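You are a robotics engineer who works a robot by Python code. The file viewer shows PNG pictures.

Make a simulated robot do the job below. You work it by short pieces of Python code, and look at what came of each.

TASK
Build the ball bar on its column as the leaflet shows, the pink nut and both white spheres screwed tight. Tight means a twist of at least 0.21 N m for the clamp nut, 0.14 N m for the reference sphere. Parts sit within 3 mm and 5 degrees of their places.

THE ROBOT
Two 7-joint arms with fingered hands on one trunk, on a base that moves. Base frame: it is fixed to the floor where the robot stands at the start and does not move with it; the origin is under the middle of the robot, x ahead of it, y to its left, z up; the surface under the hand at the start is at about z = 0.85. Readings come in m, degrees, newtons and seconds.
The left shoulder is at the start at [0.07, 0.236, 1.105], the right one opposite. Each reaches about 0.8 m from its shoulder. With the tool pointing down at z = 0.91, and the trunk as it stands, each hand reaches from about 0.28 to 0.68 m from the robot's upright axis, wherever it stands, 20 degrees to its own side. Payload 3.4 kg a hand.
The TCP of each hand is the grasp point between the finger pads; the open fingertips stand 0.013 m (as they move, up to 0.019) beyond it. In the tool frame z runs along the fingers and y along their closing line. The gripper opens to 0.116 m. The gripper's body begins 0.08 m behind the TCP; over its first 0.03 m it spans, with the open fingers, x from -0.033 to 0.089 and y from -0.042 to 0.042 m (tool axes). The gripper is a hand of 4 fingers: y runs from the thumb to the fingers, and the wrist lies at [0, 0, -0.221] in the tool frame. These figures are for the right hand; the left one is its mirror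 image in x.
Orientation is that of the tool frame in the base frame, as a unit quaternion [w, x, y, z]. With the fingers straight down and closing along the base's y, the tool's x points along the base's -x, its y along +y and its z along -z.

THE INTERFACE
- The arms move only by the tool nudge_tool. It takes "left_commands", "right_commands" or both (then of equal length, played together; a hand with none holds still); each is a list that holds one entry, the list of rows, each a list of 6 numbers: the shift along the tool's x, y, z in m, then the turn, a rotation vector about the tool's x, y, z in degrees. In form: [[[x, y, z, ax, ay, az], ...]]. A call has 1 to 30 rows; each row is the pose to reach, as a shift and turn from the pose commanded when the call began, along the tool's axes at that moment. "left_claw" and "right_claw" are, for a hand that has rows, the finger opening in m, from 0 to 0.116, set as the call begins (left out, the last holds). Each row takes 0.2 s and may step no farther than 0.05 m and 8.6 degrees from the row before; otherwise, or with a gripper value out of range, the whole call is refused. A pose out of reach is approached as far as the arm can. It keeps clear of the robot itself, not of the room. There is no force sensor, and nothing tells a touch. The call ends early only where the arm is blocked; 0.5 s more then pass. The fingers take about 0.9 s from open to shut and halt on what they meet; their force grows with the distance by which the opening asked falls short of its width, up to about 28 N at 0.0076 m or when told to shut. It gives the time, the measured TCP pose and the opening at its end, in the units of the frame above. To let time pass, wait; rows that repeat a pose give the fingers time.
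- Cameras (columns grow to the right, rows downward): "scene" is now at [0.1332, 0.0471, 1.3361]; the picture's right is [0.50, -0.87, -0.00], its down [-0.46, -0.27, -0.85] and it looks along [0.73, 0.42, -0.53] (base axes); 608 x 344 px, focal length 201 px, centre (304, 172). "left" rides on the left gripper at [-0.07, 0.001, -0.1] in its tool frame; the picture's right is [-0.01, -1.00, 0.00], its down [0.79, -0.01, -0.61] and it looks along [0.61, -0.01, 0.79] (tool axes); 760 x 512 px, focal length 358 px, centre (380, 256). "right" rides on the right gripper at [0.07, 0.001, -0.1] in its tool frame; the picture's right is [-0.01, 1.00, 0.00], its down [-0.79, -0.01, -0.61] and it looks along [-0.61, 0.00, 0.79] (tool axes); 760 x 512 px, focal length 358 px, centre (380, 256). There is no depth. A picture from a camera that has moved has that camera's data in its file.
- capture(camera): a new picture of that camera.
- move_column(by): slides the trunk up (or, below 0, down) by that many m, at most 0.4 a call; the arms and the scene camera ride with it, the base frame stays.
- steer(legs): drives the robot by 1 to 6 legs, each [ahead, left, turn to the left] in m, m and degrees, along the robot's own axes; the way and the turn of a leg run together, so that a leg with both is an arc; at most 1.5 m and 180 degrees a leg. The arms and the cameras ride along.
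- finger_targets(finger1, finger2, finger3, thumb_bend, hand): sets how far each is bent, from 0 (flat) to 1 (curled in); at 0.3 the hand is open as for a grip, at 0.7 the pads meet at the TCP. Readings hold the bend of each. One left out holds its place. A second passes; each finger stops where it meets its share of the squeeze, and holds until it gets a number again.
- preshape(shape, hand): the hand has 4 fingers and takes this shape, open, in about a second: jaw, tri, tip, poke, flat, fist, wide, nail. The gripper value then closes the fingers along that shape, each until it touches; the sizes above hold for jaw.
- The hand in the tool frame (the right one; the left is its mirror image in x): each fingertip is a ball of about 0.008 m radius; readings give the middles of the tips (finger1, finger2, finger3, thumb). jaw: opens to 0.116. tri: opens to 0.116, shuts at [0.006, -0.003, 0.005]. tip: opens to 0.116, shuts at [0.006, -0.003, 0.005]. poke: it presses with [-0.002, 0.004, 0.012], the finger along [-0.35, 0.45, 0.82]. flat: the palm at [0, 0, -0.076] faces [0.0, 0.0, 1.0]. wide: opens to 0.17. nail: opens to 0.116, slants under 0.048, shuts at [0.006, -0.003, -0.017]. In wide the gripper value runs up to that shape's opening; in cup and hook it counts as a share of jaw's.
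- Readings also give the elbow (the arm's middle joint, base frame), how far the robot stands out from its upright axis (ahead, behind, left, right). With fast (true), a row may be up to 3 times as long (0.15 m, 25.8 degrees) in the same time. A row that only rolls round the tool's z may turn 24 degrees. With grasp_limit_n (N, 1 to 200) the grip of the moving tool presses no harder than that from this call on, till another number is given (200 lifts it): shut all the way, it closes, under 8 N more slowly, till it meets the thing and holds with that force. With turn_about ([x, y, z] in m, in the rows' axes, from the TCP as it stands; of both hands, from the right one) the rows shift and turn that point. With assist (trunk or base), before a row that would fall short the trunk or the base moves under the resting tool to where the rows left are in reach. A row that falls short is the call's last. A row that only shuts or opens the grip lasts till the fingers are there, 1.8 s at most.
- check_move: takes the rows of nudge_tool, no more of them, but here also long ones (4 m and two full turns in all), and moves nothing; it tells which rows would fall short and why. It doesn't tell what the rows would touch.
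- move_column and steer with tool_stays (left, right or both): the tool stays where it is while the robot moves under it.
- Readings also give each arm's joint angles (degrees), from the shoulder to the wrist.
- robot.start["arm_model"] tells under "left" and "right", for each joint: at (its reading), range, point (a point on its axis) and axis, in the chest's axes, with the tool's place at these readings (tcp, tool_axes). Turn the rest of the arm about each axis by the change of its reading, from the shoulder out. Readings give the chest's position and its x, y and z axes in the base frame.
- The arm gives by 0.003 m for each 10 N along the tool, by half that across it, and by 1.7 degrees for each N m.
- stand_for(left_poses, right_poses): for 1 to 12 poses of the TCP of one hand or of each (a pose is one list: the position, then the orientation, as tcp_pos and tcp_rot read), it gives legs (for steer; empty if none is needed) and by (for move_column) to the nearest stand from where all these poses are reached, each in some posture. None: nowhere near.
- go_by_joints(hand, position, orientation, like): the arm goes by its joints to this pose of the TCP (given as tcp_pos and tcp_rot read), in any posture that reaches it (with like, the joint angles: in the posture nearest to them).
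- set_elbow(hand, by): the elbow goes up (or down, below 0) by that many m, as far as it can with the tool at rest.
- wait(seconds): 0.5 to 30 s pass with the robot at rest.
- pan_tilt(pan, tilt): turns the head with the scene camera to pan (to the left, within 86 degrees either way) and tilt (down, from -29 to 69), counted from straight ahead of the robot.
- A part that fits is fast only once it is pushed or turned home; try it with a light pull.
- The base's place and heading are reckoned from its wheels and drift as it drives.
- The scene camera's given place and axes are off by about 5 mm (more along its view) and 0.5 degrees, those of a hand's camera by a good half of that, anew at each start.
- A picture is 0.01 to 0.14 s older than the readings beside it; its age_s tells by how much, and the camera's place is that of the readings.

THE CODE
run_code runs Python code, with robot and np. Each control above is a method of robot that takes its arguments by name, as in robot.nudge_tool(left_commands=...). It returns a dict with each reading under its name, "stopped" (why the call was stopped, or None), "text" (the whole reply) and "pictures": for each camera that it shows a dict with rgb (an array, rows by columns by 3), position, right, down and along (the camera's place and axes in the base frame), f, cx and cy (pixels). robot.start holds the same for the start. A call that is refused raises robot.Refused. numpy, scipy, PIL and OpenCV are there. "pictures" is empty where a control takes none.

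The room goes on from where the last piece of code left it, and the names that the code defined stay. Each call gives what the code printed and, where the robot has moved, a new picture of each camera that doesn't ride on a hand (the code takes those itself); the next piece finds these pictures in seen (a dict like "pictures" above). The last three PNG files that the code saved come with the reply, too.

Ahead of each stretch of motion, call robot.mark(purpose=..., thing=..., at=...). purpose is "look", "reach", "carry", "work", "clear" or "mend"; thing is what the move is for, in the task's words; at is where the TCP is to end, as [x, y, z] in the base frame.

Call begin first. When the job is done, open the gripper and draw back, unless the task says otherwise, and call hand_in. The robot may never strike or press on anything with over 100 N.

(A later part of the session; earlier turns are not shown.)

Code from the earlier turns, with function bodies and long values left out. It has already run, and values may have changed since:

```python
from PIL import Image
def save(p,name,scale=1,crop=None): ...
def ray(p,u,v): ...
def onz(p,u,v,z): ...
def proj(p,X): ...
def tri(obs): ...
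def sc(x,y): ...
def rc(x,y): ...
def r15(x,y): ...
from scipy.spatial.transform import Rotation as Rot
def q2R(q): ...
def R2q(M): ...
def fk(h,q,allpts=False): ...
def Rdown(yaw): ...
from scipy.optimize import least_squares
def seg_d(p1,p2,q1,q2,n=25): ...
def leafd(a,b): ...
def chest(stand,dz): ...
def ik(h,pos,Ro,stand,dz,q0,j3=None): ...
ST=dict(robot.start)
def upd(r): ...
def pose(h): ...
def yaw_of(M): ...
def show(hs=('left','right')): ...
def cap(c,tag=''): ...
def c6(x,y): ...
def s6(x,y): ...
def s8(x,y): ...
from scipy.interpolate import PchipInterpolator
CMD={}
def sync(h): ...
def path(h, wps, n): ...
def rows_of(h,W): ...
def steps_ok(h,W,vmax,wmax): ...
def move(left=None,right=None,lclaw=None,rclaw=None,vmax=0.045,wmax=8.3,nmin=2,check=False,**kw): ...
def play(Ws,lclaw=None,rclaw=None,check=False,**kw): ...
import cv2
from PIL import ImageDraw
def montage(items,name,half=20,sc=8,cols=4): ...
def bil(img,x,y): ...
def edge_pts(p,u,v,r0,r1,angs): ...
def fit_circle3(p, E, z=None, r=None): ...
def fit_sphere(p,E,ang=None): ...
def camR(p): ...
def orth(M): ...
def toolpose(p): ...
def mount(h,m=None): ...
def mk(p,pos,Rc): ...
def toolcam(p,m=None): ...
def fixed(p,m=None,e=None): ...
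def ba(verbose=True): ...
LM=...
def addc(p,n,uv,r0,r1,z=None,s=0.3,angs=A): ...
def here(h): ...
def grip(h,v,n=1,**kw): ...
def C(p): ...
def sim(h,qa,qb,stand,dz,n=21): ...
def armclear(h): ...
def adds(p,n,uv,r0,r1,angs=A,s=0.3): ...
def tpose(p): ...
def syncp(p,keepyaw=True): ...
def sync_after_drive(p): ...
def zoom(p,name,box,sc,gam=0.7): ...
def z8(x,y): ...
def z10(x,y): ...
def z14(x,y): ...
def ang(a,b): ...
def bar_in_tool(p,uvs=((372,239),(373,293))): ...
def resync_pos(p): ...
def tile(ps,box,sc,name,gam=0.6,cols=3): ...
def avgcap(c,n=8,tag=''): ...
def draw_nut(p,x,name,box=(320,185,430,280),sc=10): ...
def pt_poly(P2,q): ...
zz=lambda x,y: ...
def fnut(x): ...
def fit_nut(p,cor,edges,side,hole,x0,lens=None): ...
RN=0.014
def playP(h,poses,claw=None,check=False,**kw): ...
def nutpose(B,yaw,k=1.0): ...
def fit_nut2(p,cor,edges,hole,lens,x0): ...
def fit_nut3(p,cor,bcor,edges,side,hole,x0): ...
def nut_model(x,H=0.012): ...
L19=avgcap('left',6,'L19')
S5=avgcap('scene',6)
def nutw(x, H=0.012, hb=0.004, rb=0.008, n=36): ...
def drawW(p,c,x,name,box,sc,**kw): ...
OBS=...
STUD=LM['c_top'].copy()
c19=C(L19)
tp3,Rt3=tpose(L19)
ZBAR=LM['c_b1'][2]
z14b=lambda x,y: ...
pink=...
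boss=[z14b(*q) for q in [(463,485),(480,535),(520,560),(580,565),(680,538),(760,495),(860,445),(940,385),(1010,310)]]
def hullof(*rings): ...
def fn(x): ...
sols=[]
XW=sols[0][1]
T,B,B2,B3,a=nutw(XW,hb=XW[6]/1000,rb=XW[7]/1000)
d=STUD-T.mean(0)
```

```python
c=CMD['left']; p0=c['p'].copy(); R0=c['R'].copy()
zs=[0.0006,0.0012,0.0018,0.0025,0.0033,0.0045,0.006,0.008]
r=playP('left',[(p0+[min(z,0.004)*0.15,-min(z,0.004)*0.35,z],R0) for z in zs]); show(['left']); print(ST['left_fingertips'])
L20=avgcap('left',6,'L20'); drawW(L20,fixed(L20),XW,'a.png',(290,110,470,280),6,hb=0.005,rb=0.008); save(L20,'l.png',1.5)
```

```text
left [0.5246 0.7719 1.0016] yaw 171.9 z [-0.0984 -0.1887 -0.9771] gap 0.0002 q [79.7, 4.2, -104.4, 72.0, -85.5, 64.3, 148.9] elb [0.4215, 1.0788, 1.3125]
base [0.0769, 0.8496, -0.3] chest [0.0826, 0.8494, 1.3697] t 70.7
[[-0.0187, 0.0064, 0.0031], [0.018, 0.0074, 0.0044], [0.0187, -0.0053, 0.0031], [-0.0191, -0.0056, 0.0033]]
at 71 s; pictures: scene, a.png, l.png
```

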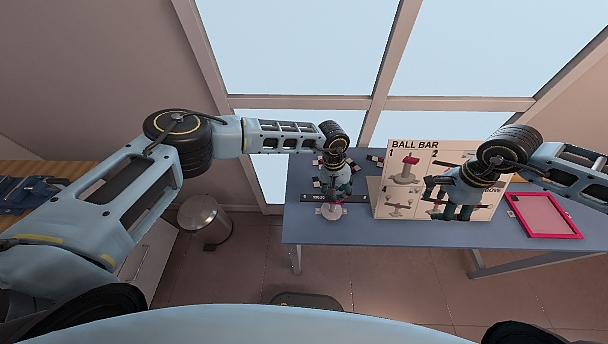

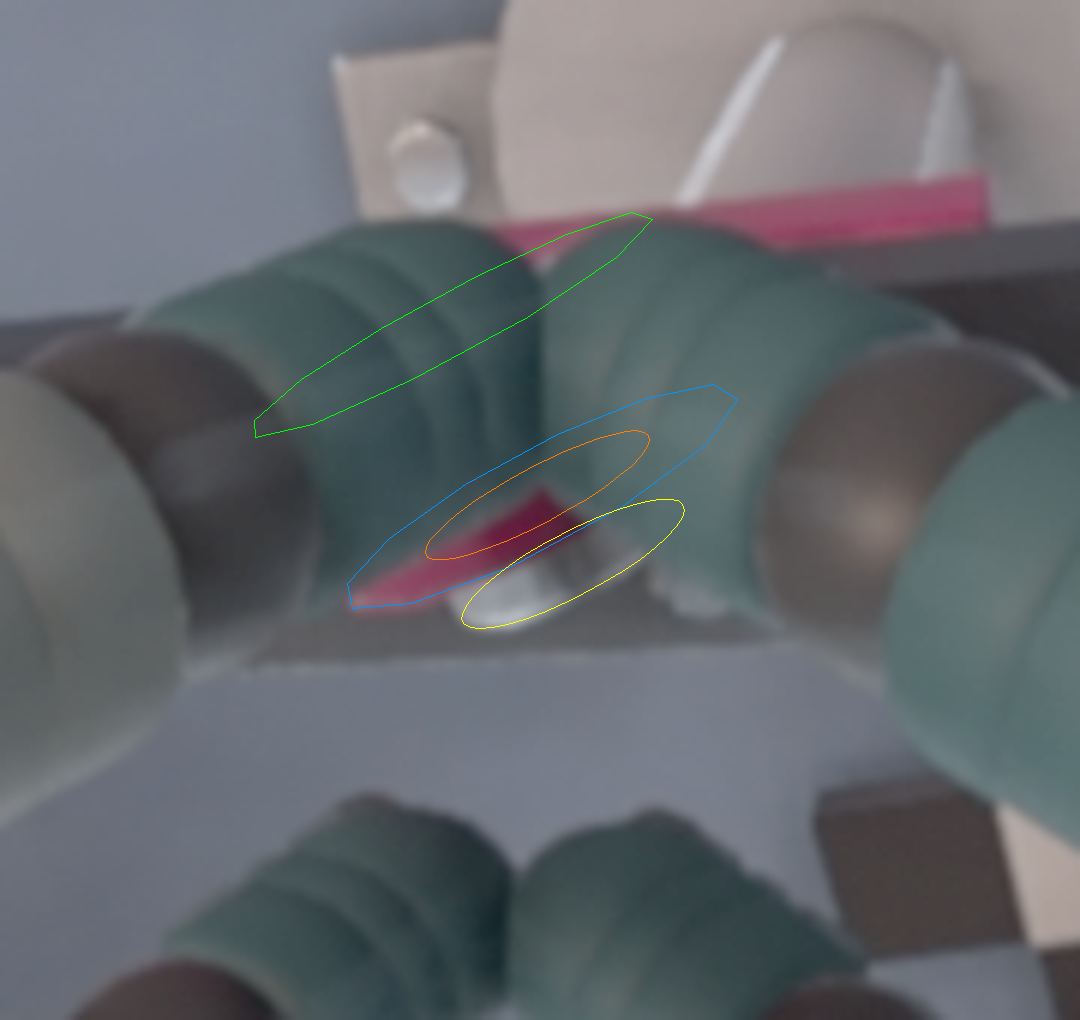

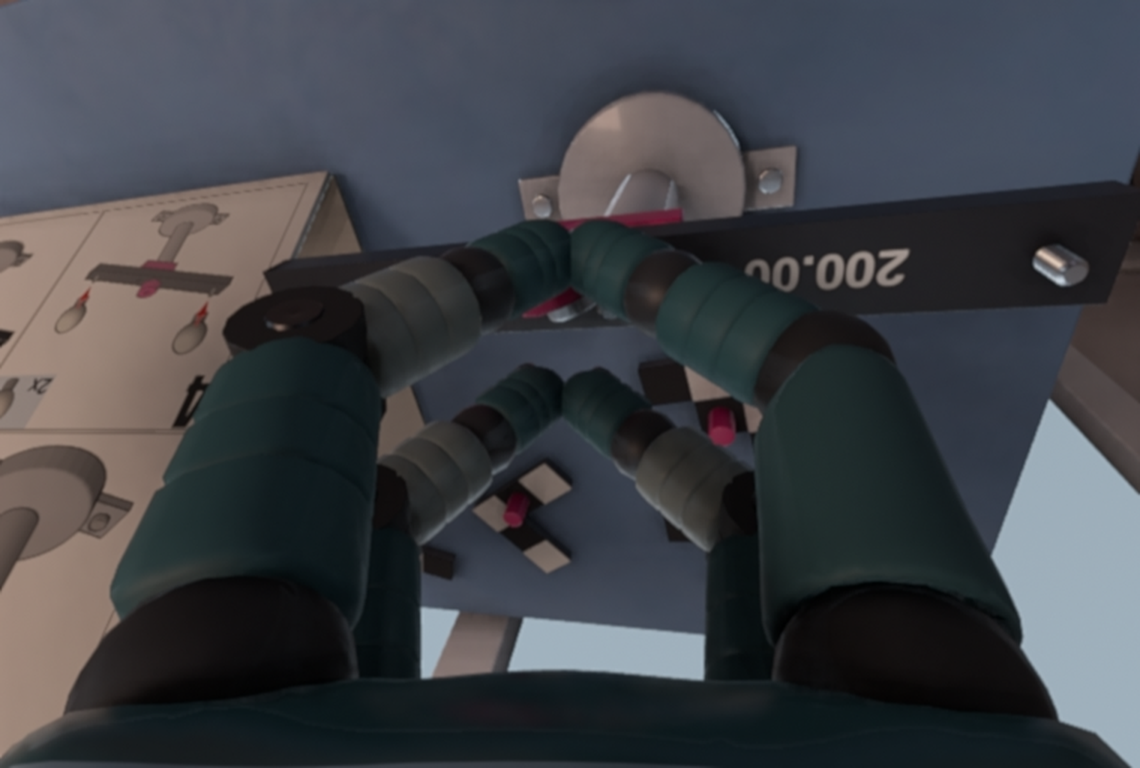

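```python
from scipy.spatial.transform import Slerp
def easeT(n):
    t=np.arange(1,n+1)/n; a=min(0.25,2.5/n); v=1/(1-a)
    return np.where(t<a,v*t*t/(2*a),np.where(t>1-a,1-v*(1-t)**2/(2*a),v*(t-a/2)))
def pathP(h,wps,n):
    c=CMD[h]; Pp=np.array([c['p']]+[w[0] for w in wps]); Rr=Rot.from_matrix([c['R']]+[w[1] for w in wps])
    ang_=np.degrees((Rr[:-1].inv()*Rr[1:]).magnitude())
    seg=np.maximum(np.linalg.norm(np.diff(Pp,axis=0),axis=1)/0.05,ang_/8.6)+1e-6; s=np.r_[0,np.cumsum(seg)]/seg.sum()
    t=np.clip(easeT(n),0,1); f=PchipInterpolator(s,Pp,axis=0); sl=Slerp(s/s[-1],Rr)
    return list(zip(f(t),sl(t).as_matrix()))
def okP(h,ps,vmax,wmax):
    c=CMD[h]; Pp=np.array([c['p']]+[w[0] for w in ps]); Rr=Rot.from_matrix([c['R']]+[w[1] for w in ps])
    return np.linalg.norm(np.diff(Pp,axis=0),axis=1).max()<=vmax and np.degrees((Rr[:-1].inv()*Rr[1:]).magnitude()).max()<=wmax
def autoP(h,wps,vmax=0.045,wmax=8.3,nmin=2):
    n=nmin
    while not okP(h,pathP(h,wps,n),vmax,wmax): n+=1
    return pathP(h,wps,n)
def playPP(Ps,claws={},check=False,**kw):
    n=max(len(v) for v in Ps.values()); args={}
    for h,ps in Ps.items():
        c=CMD[h]; ps=list(ps)+[ps[-1]]*(n-len(ps))
        args[h+'_commands']=[[[float(x) for x in [*(c['R'].T@(p-c['p'])),*np.degrees(Rot.from_matrix(c['R'].T@Rt).as_rotvec())]] for p,Rt in ps]]
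    if check:
        r=robot.check_move(**args); print(n,'rows:',r['text'].split('\n')[0]); return r
    for h,v in claws.items(): args[h+'_claw']=v
    r=upd(robot.nudge_tool(**args,**kw))
    for h,ps in Ps.items():
        ys=np.unwrap([CMD[h]['yaw']]+[yaw_of(q[1]) for q in ps],period=360)
        CMD[h]=dict(p=np.array(ps[-1][0]),R=ps[-1][1],yaw=float(ys[-1]))
    return r
def Rfront(hd,roll=0):
    a=np.array([np.cos(np.radians(hd)),np.sin(np.radians(hd)),0]); x=np.array([0,0,1.]); M=np.array([x,np.cross(a,x),a]).T
    return M@Rot.from_euler('z',roll,degrees=True).as_matrix()
HC=np.array([0.5169,0.7657,0.9757]); RF=Rfront(22); PIN=np.array([-0.019,0,0.004])
grasp=HC-RF@PIN; pre=grasp-RF[:,2]*0.05
print(grasp,pre)
for j3 in (-60,-90,-110,-130):
    q,e,pts=ik('right',grasp,RF,(0.081,0.85,0),0.263,np.array([60,30,j3,90,-90,-30,-40.]),j3); print(np.round(q),round(e,2),pts[3])
Pr=autoP('right',[(pre+[-0.01,-0.03,0.035],Rot.from_matrix([CMD['right']['R'],RF])[0].as_matrix()@Rot.from_rotvec(0.75*Rot.from_matrix(CMD['right']['R'].T@RF).as_rotvec()).as_matrix()),(pre,RF)])
playPP({'right':Pr+[(grasp,RF)]},check=True)
```

```text
[0.5132 0.7642 0.9947] [0.4668 0.7455 0.9947]
[  -1.   39.  -60.  101.  -99.  -42. -144.] 0.0 [0.1588 0.4588 1.1405]
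[  23.   44.  -90.  101.  -83.  -59. -144.] 0.0 [0.2332 0.4427 1.1693]
[  39.   42. -110.  101.  -74.  -70. -142.] 0.0 [0.2809 0.4495 1.1909]
[  55.   35. -130.  101.  -64.  -82. -137.] 0.0 [0.331  0.4736 1.2167]
17 rows: every row is in reach
at 71 s; pictures: scene
```

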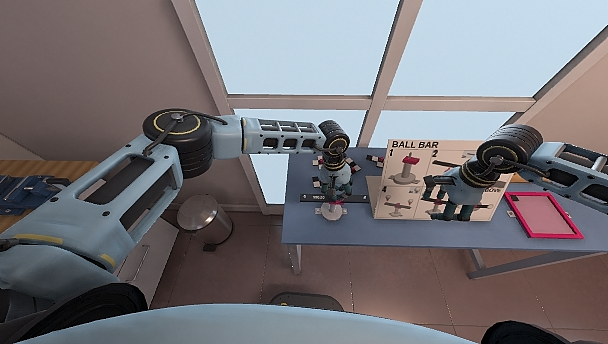

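```python
c=CMD['left']
Pl=autoP('left',[(c['p']+[0,0.002,0.04],c['R']),(np.array([0.50,0.97,1.035]),Rdown(100))],nmin=14)
Pr2=[(CMD['right']['p'],CMD['right']['R'])]*2+Pr
playPP({'left':Pl,'right':Pr2},check=True)
robot.mark(purpose='mend',thing='pink nut',at=[float(x) for x in grasp])
r=playPP({'left':Pl,'right':Pr2},claws={'left':0.06,'right':0.038}); show(); print(ST['left_shape'],ST['right_fingertips'])
R13=avgcap('right',4,'R13');L21=avgcap('left',6,'L21'); save(R13,'r.png',2); save(L21,'l.png',2)
```

```text
18 rows: every row is in reach
left [0.4995 0.9689 1.0357] yaw 99.8 z [-0.0026 -0.0031 -1.    ] gap 0.0594 q [91.8, 37.9, -111.4, 109.1, -95.4, 70.2, 82.2] elb [0.385, 1.2339, 1.3642]
right [0.4673 0.7467 0.9974] yaw 164.4 z [ 0.9276  0.3736 -0.0025] gap 0.037 q [-28.0, 30.6, -33.7, 107.7, -131.0, -28.9, -128.4] elb [0.0542, 0.4931, 1.1393]
base [0.0769, 0.8496, -0.3] chest [0.0814, 0.8523, 1.365] t 77.2
jaw [[0.0185, 0.0271, 0.005], [-0.0189, 0.0269, 0.0047], [-0.0189, -0.0268, 0.0041], [0.0179, -0.0263, 0.0053]]
at 77 s; pictures: scene, r.png, l.png
```

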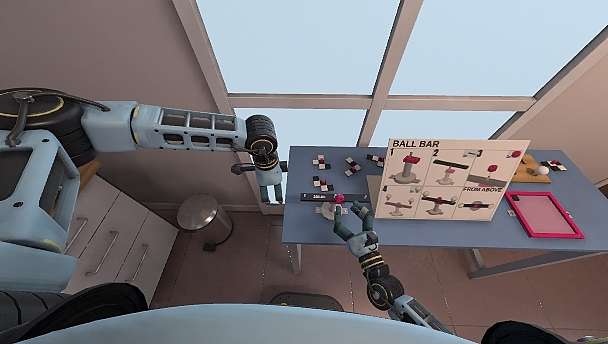

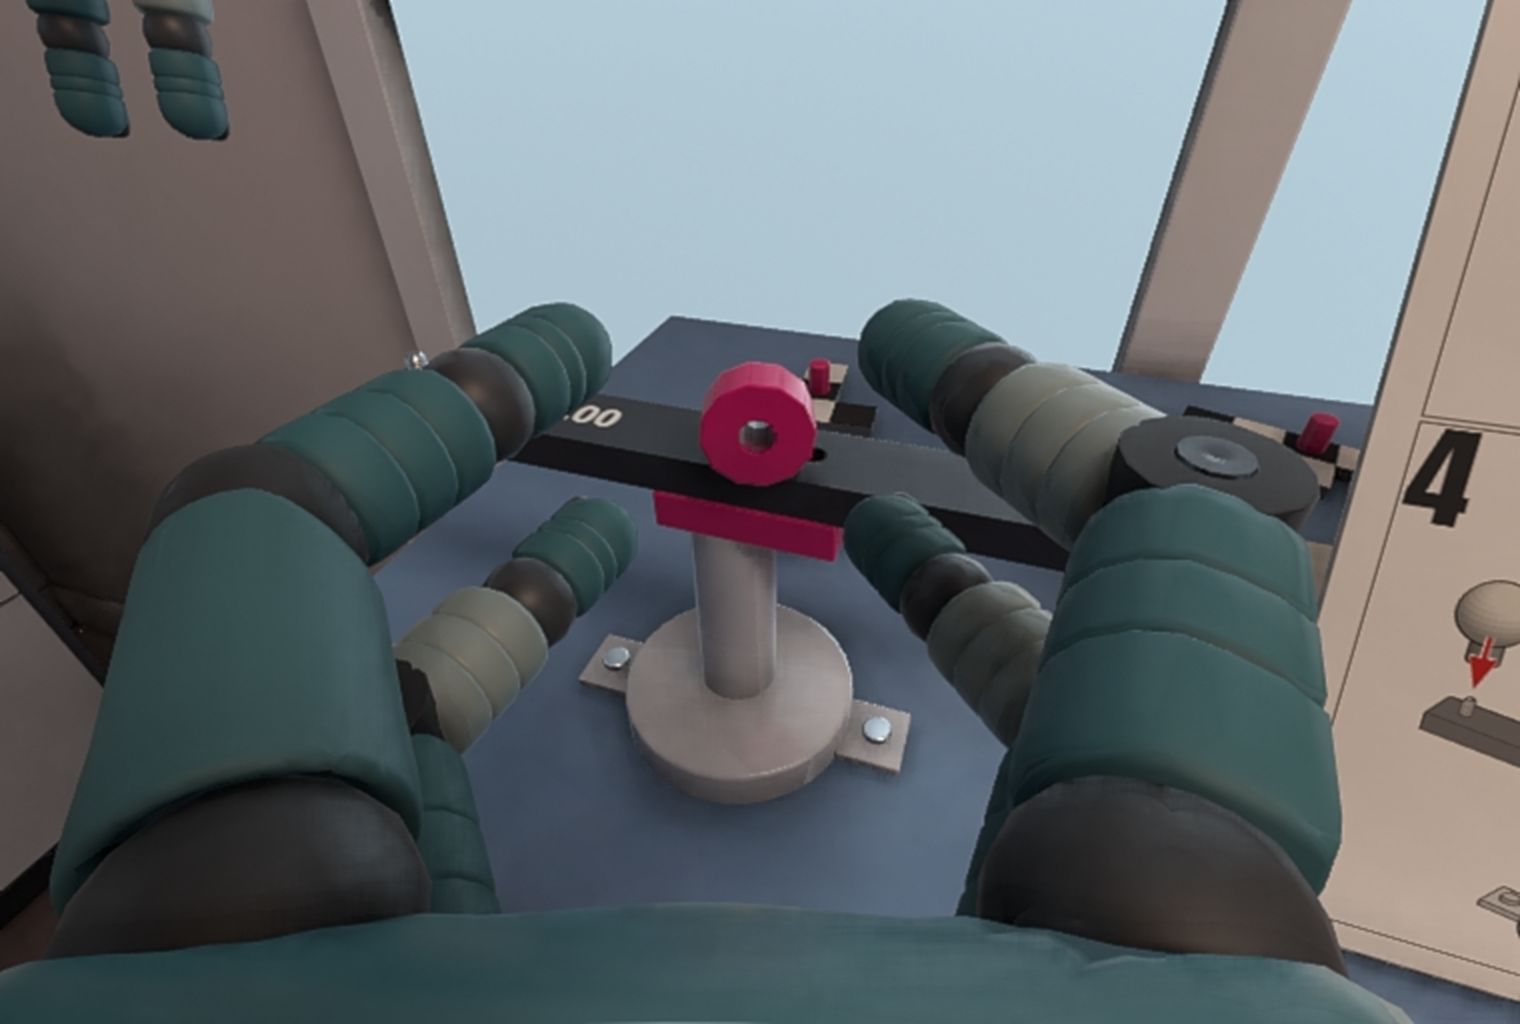

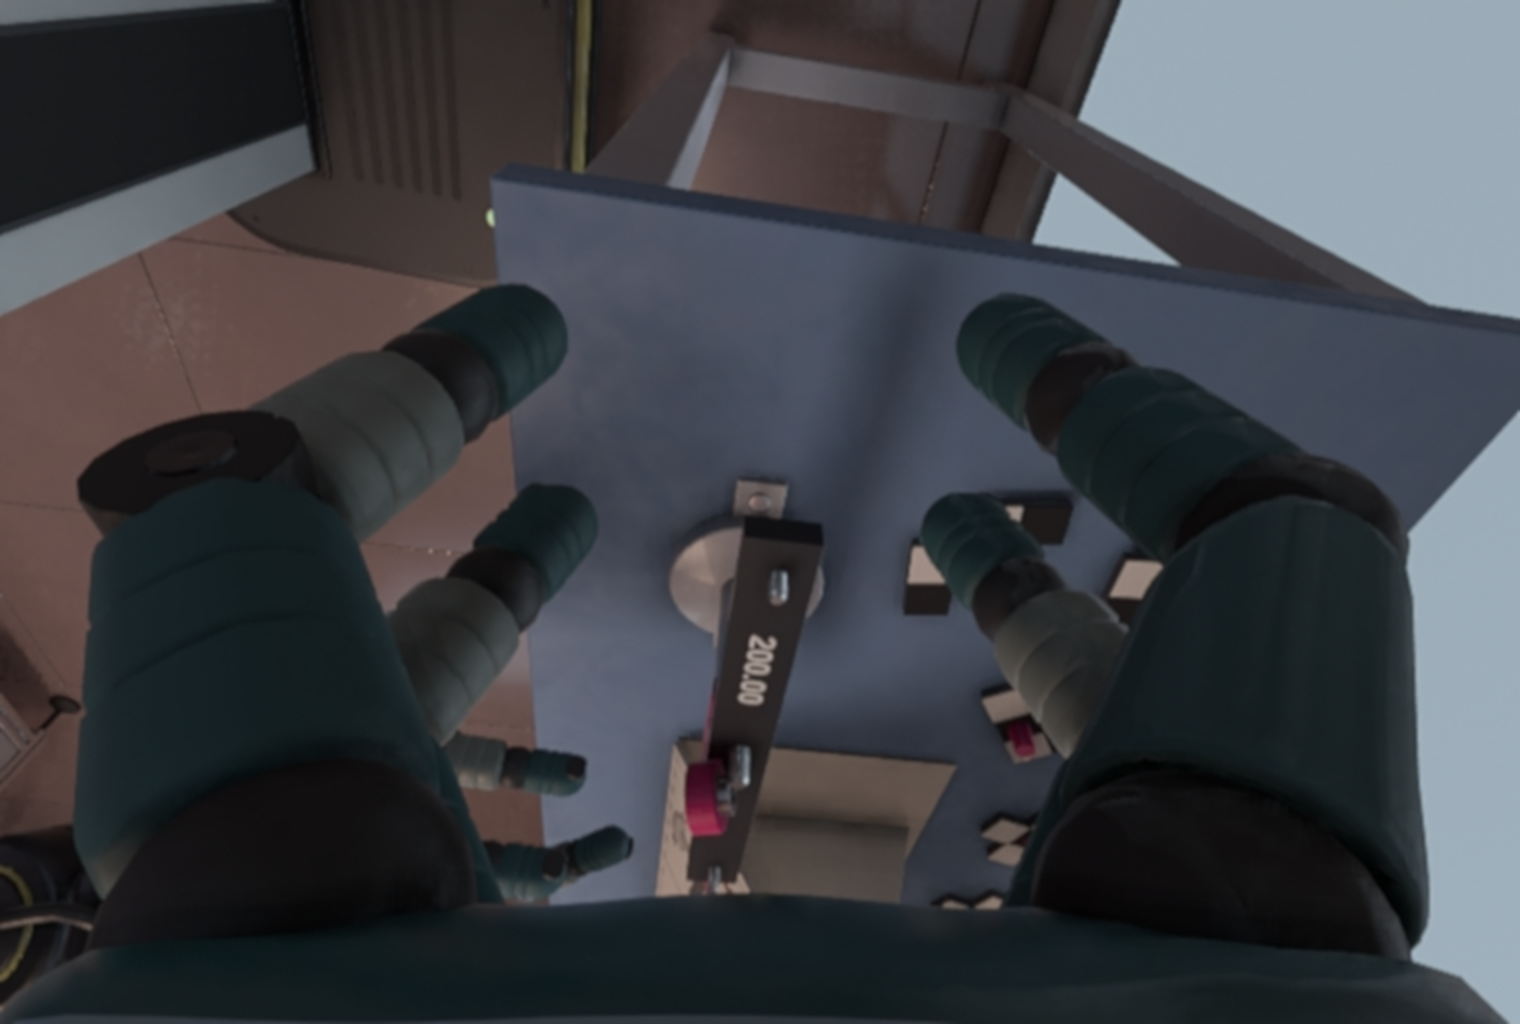

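```python
cR=fixed(R13);cL=fixed(L21)
drawW(R13,cR,XW,'a.png',(320,170,430,285),9,hb=0.005,rb=0.008)
drawW(L21,cL,XW,'b.png',(330,360,390,430),14,hb=0.005,rb=0.008)
print(tpose(R13))
for n in ('c_B','c_D'): print(n,(proj(cR,LM[n]-[0,0,0.010])-[320,170])*9)
print((proj(cL,STUD)-[330,360])*14)
```

```text
(array([0.4665, 0.7464, 0.9967]), array([[ 0.0014,  0.3746,  0.9272],
       [-0.0006, -0.9272,  0.3746],
       [ 1.    , -0.0011, -0.001 ]]))
c_B [ 53.5433 779.4432]
c_D [831.3464 951.4748]
[558.3283 449.3697]
at 77 s; pictures: a.png, b.png
```

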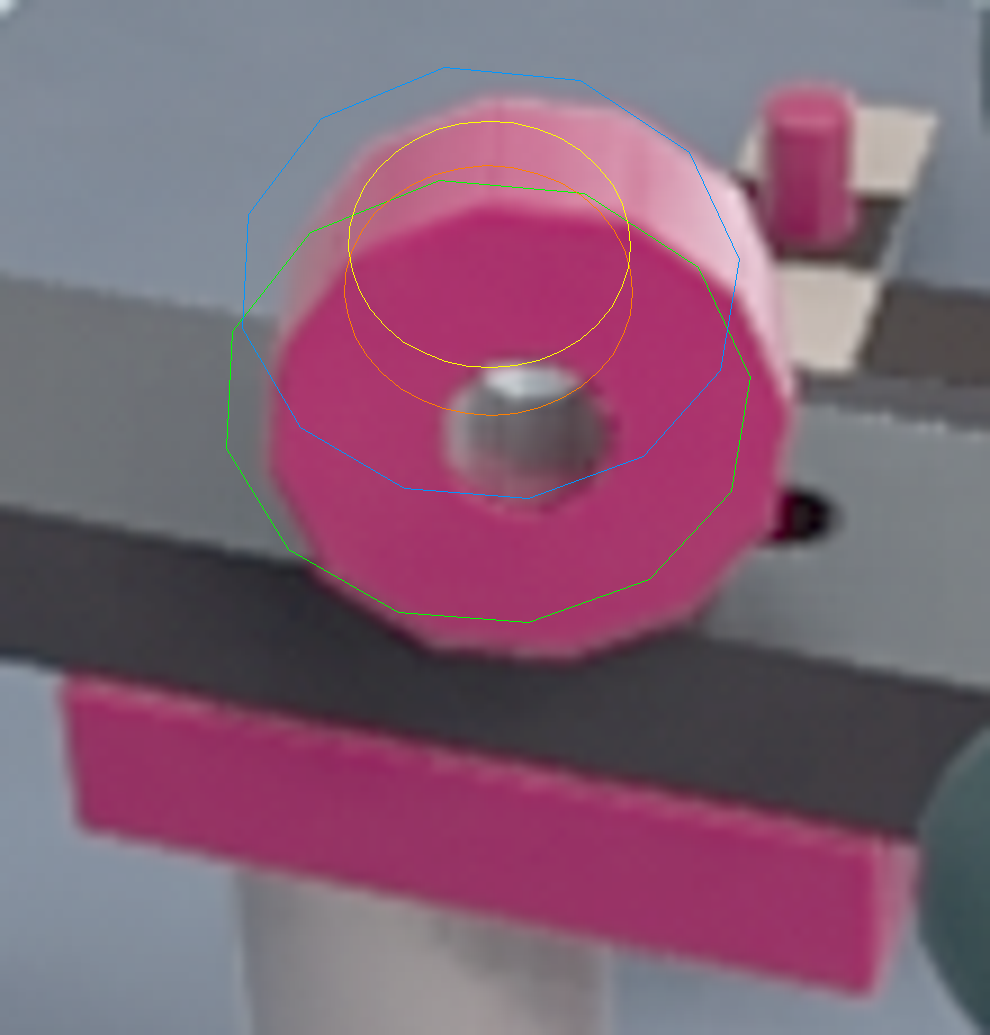

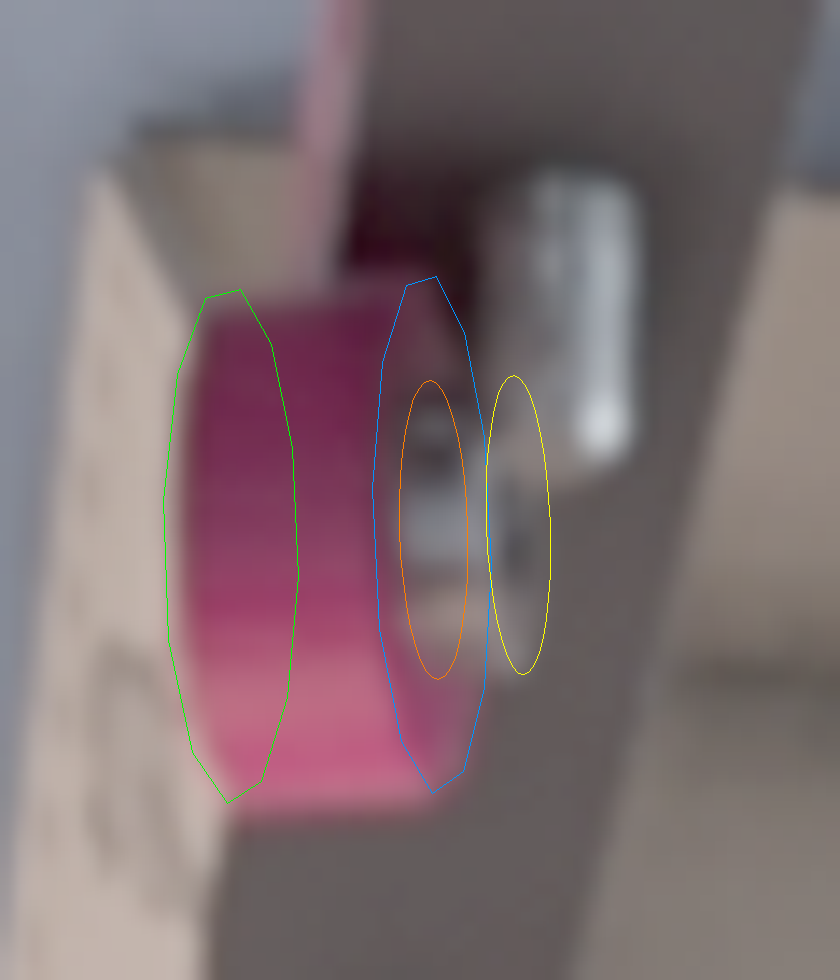

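```python
z9=lambda x,y:np.array([320+x/9,170+y/9])
cor=[z9(*q) for q in [(482,205),(622,218),(738,292),(792,408),(775,525),(690,612),(568,660),(435,645),(325,575),(268,472),(275,355),(350,258)]]
x=fit_nut3(R13,cor,[z9(485,97),z9(625,106)],[],[],z9(528,435),[-21,2,48,0,0,0])
top,bot,Rn=nut_model(x); hc=(top.mean(0)+bot.mean(0))/2; print('head centre in tool',hc,Rn[:,2])
tp,Rt=tpose(R13); print('world',tp+Rt@hc,Rt@Rn[:,2])
draw_nut(R13,x,'a.png',(320,170,430,285),9)
```

```text
[-21.6   3.1  46.4  -1.4   0.5  -8.9] 2.3 [0.9 0.1 1.6 1.6 1.6 0.8]
head centre in tool [-0.0216  0.0033  0.0524] [0.0081 0.0236 0.9997]
world [0.5163 0.763  0.9751] [0.9357 0.3526 0.007 ]
at 77 s; pictures: a.png
```

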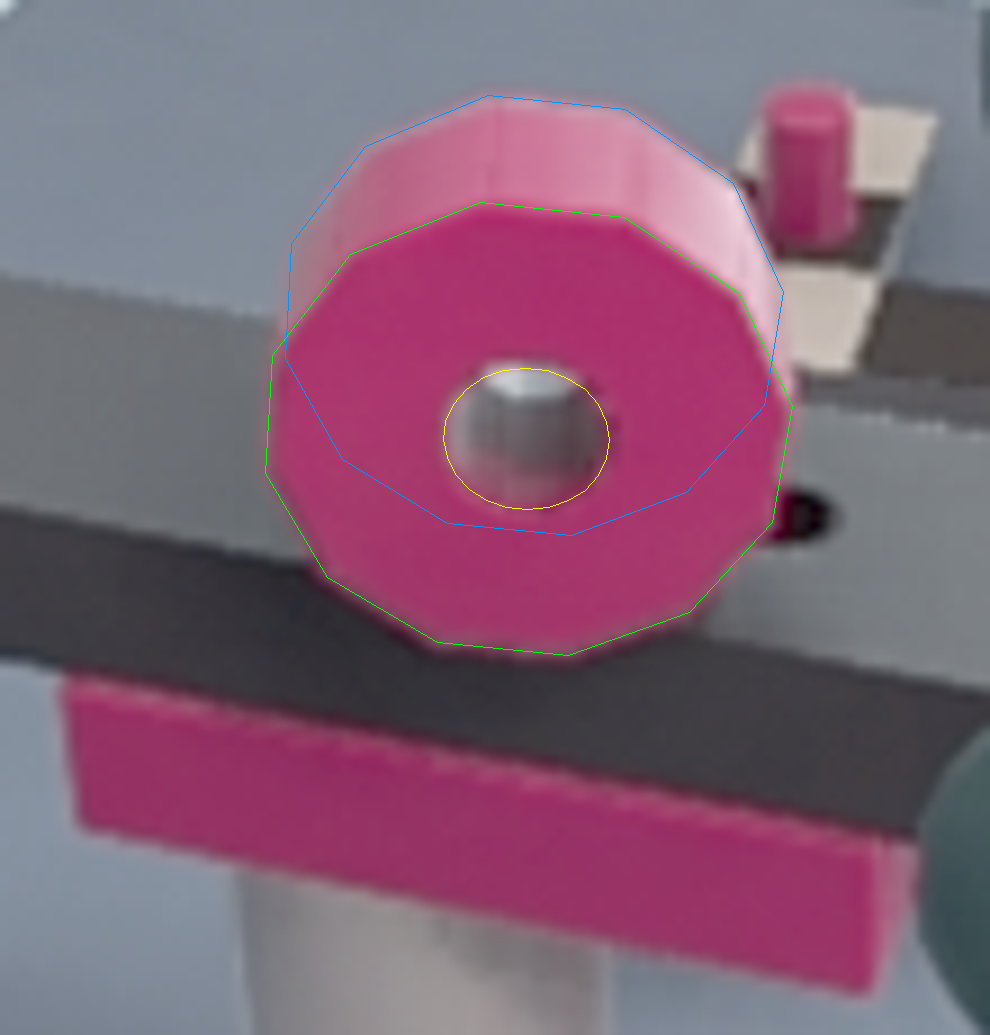

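```python
c=CMD['right']; hcw=c['p']+c['R']@hc
RF2=c['R']@Rot.from_euler('xz',[-0.7,6],degrees=True).as_matrix()
g=hcw-RF2@np.array([-0.019,0,0.0035])
r=playPP({'right':autoP('right',[(g-RF2[:,2]*0.022,RF2),(g,RF2)],vmax=0.012)}); show(['right'])
R14=avgcap('right',4,'R14'); L22=avgcap('left',6,'L22'); xe=np.array([-19,0,-2.5,0,0,-15.]); draw_nut(R14,xe,'a.png',(290,210,460,350),7); zoom(L22,'b.png',(280,350,400,450),9)
```

```text
right [0.5141 0.7609 0.9943] yaw 110.2 z [0.9302 0.367  0.0024] gap 0.037 q [-19.2, 26.2, -34.9, 101.8, -128.1, -25.3, -124.0] elb [0.0846, 0.5096, 1.1197]
base [0.0769, 0.8496, -0.3] chest [0.0815, 0.8526, 1.365] t 78.9
at 79 s; pictures: scene, a.png, b.png
```

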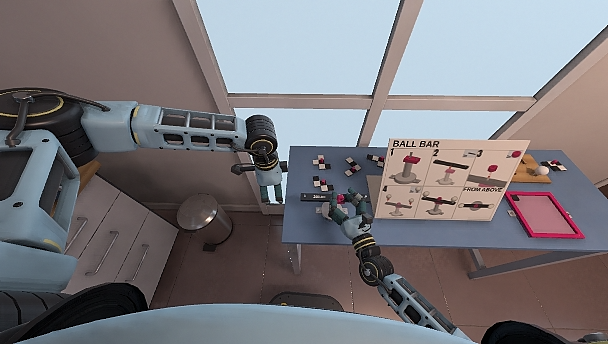

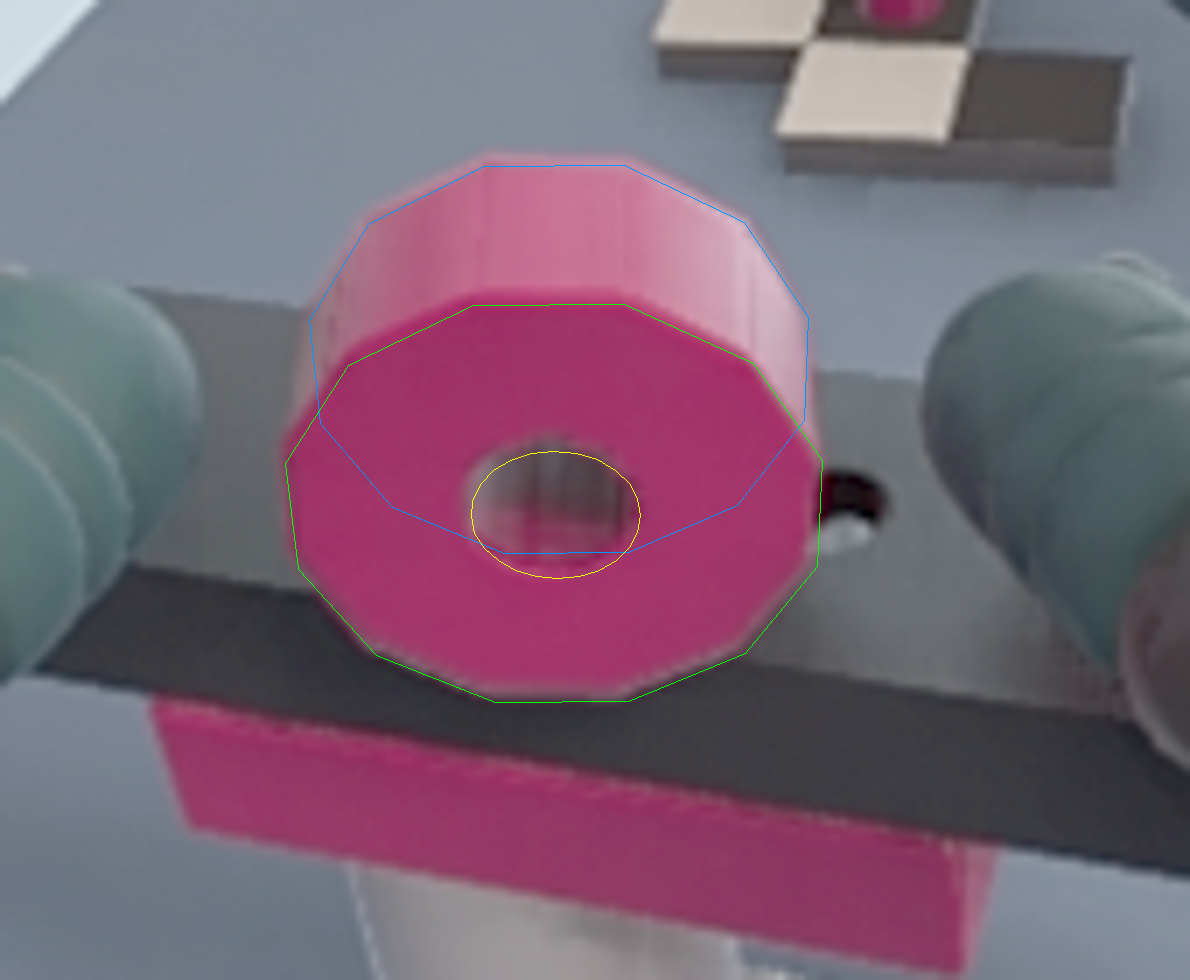

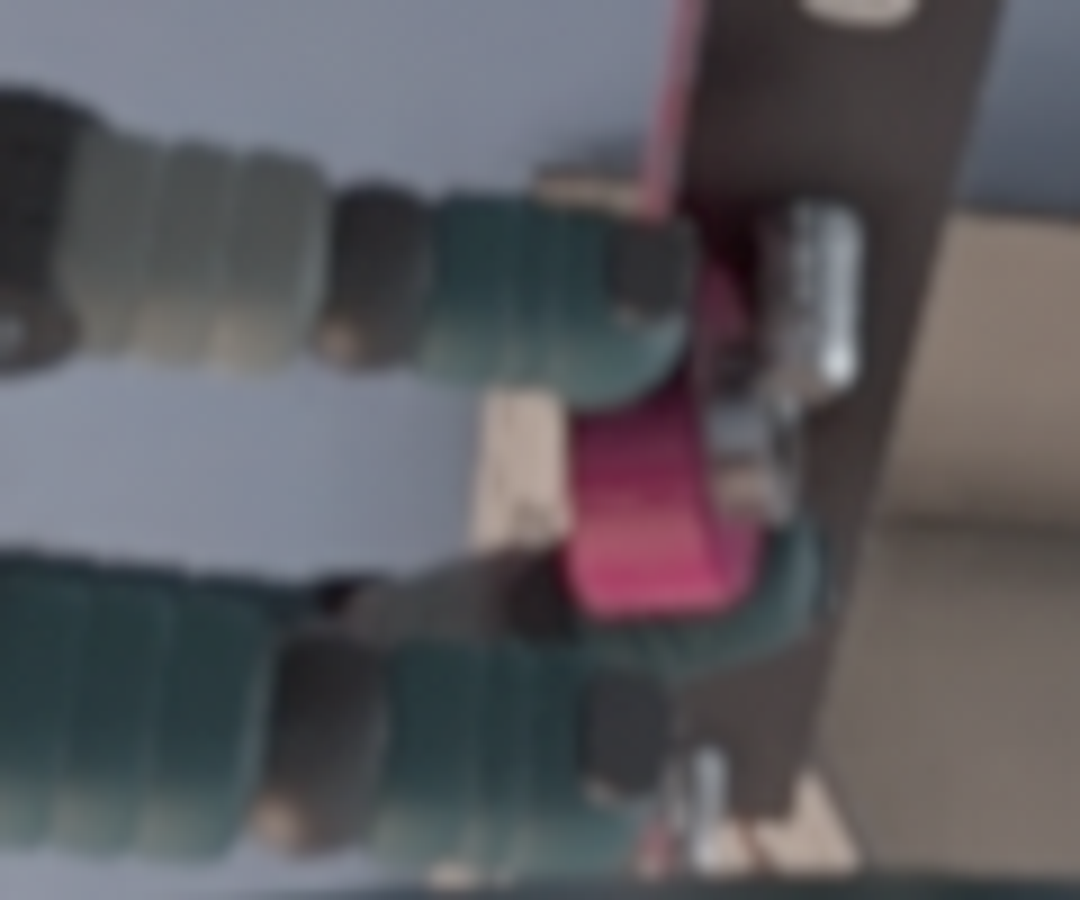

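```python
def holdP(h,claw=None,n=1,**kw):
    c=CMD[h]; return playPP({h:[(c['p'],c['R'])]*n},claws={} if claw is None else {h:claw},**kw)
r=holdP('right',0.0); print(ST['right_finger_gap'],ST['right_fingertips'],ST['right_bend'])
R15=avgcap('right',4,'R15'); draw_nut(R15,xe,'a.png',(290,210,460,350),7); save(R15,'r.png',1.5)
```

```text
0.0046 [[0.019, 0.007, 0.0033], [-0.019, 0.0169, 0.0042], [-0.0192, -0.0187, 0.0036], [0.0177, -0.0016, 0.003]] [0.71, 0.65, 0.63, 0.7]
at 81 s; pictures: scene, a.png, r.png
```

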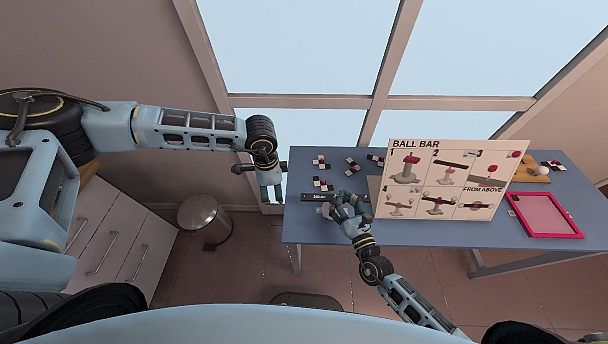

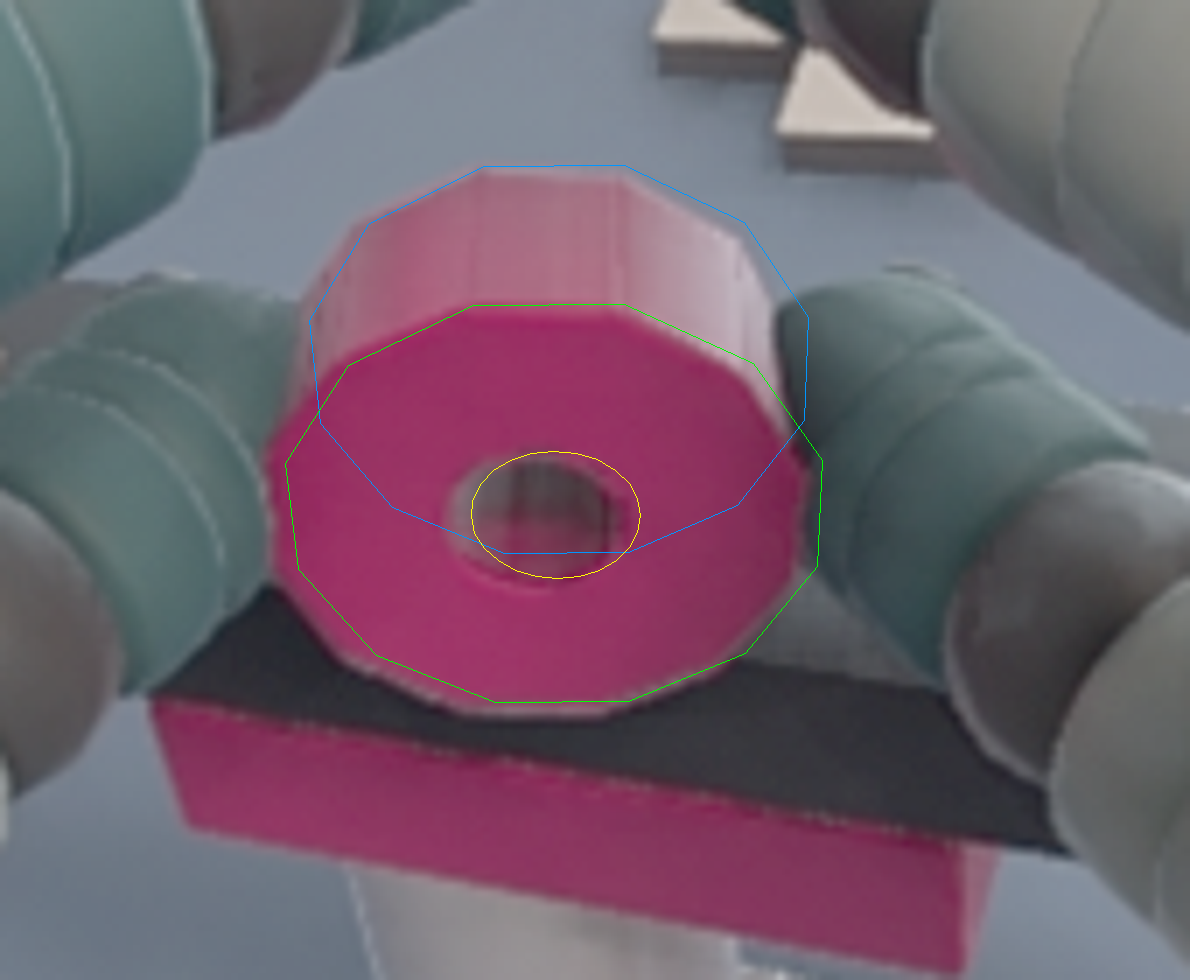

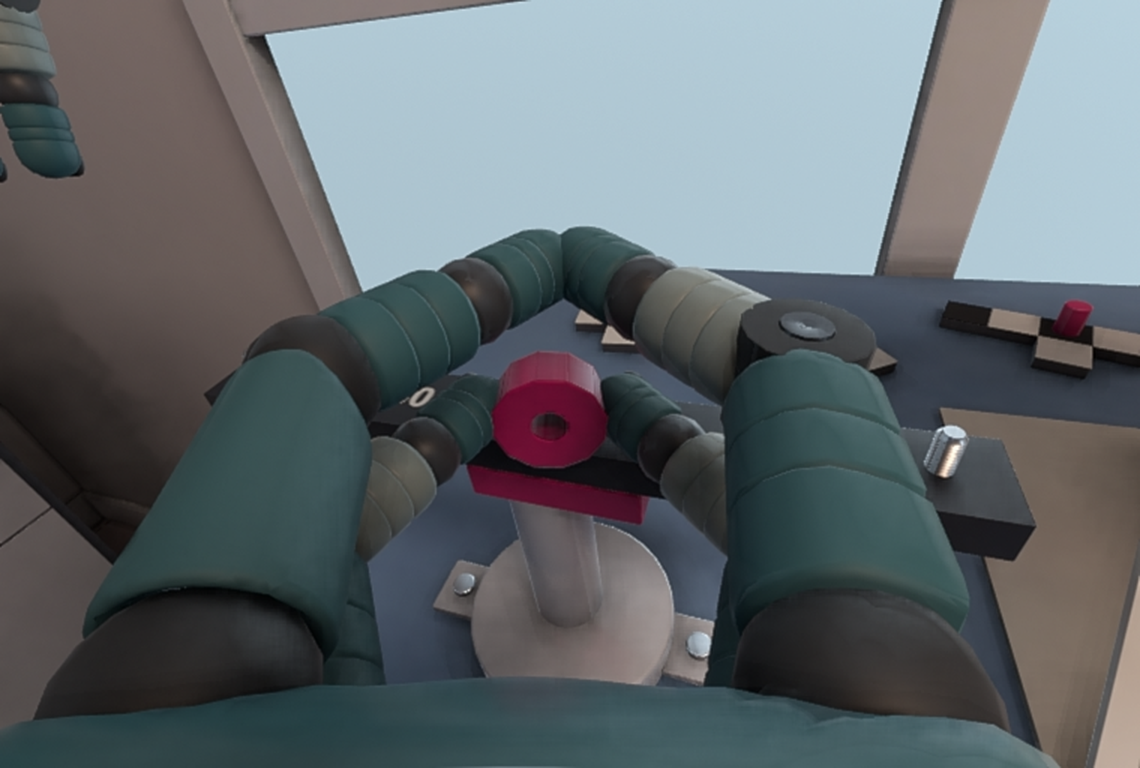

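```python
CB=np.array([-0.0195,-0.0005,0.014])
c=CMD['right']; YN=285
def about(Bw,Rt): return (np.array(Bw)-Rt@CB,Rt)
B0=c['p']+c['R']@CB; Rend=Rdown(YN); rv=Rot.from_matrix(c['R'].T@Rend).as_rotvec(); print(np.degrees(np.linalg.norm(rv)))
Rk=lambda s:c['R']@Rot.from_rotvec(s*rv).as_matrix()
wps=[about(B0+[-0.003,-0.004,0.015],c['R']),about(B0+[-0.004,0.0,0.04],Rk(0.25)),about(STUD+[-0.002,-0.002,0.04],Rk(0.7)),about(STUD+[0,0,0.02],Rend)]
Pr=autoP('right',wps,vmax=0.02)
Pl=autoP('left',[(np.array([0.495,1.0,1.045]),Rdown(100))],nmin=6)
playPP({'right':Pr,'left':Pl},check=True)
playPP({'right':Pr+[about(STUD+[0,0,0.01],Rend),about(STUD,Rend)]},check=True)
```

```text
119.78209611215738
18 rows: every row is in reach
20 rows: every row is in reach
at 81 s; pictures: scene
```

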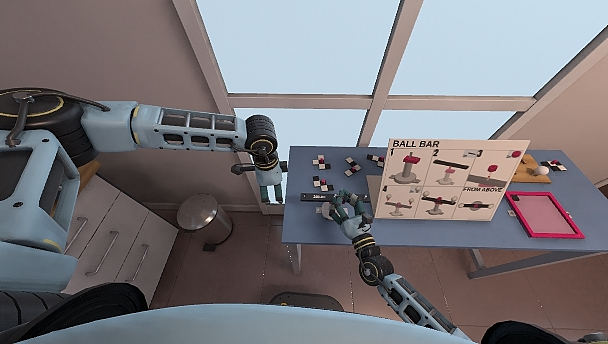

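```python
robot.mark(purpose='carry',thing='pink nut',at=[float(x) for x in about(STUD-[0,0,0.002],Rend)[0]])
r=playPP({'right':Pr,'left':Pl}); show(); print(ST['right_fingertips'],[l for l in r['text'].split('\n') if 'allow' in l])
R16=avgcap('right',4,'R16'); L23=avgcap('left',6,'L23'); draw_nut(R16,xe,'a.png',(290,190,460,350),7); save(R16,'r.png',1.5); zoom(L23,'b.png',(300,330,440,450),8)
print(tpose(R16),CMD['right']['p'],(proj(fixed(R16),STUD)-[290,190])*7)
```

```text
left [0.4934 1.0012 1.0452] yaw 99.8 z [ 0.0002 -0.0028 -1.    ] gap 0.0594 q [94.8, 44.4, -113.1, 113.8, -95.0, 70.3, 79.9] elb [0.3671, 1.2552, 1.373]
right [0.5244 0.7998 1.0129] yaw -74.9 z [ 0.0024  0.0032 -1.    ] gap 0.0045 q [45.0, 18.0, -59.2, 94.4, -132.6, 102.7, -136.2] elb [0.3465, 0.5551, 1.1834]
base [0.0769, 0.8496, -0.3] chest [0.084, 0.8517, 1.365] t 85.2
[[0.019, 0.007, 0.0033], [-0.019, 0.0169, 0.0042], [-0.0192, -0.0187, 0.0036], [0.0177, -0.0016, 0.003]] ["left joints allow a turn about the tool's z of: [250.0, -90.0]", "right joints allow a turn about the tool's z of: [330.0, -40.0]"]
(array([0.5241, 0.7996, 1.0123]), array([[-0.2607,  0.9654,  0.0013],
       [ 0.9654,  0.2607,  0.0021],
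       [ 0.0017,  0.0018, -1.    ]])) [0.5234 0.7969 1.0106] [539.4671 293.6831]
at 85 s; pictures: scene, a.png, r.png, b.png
```

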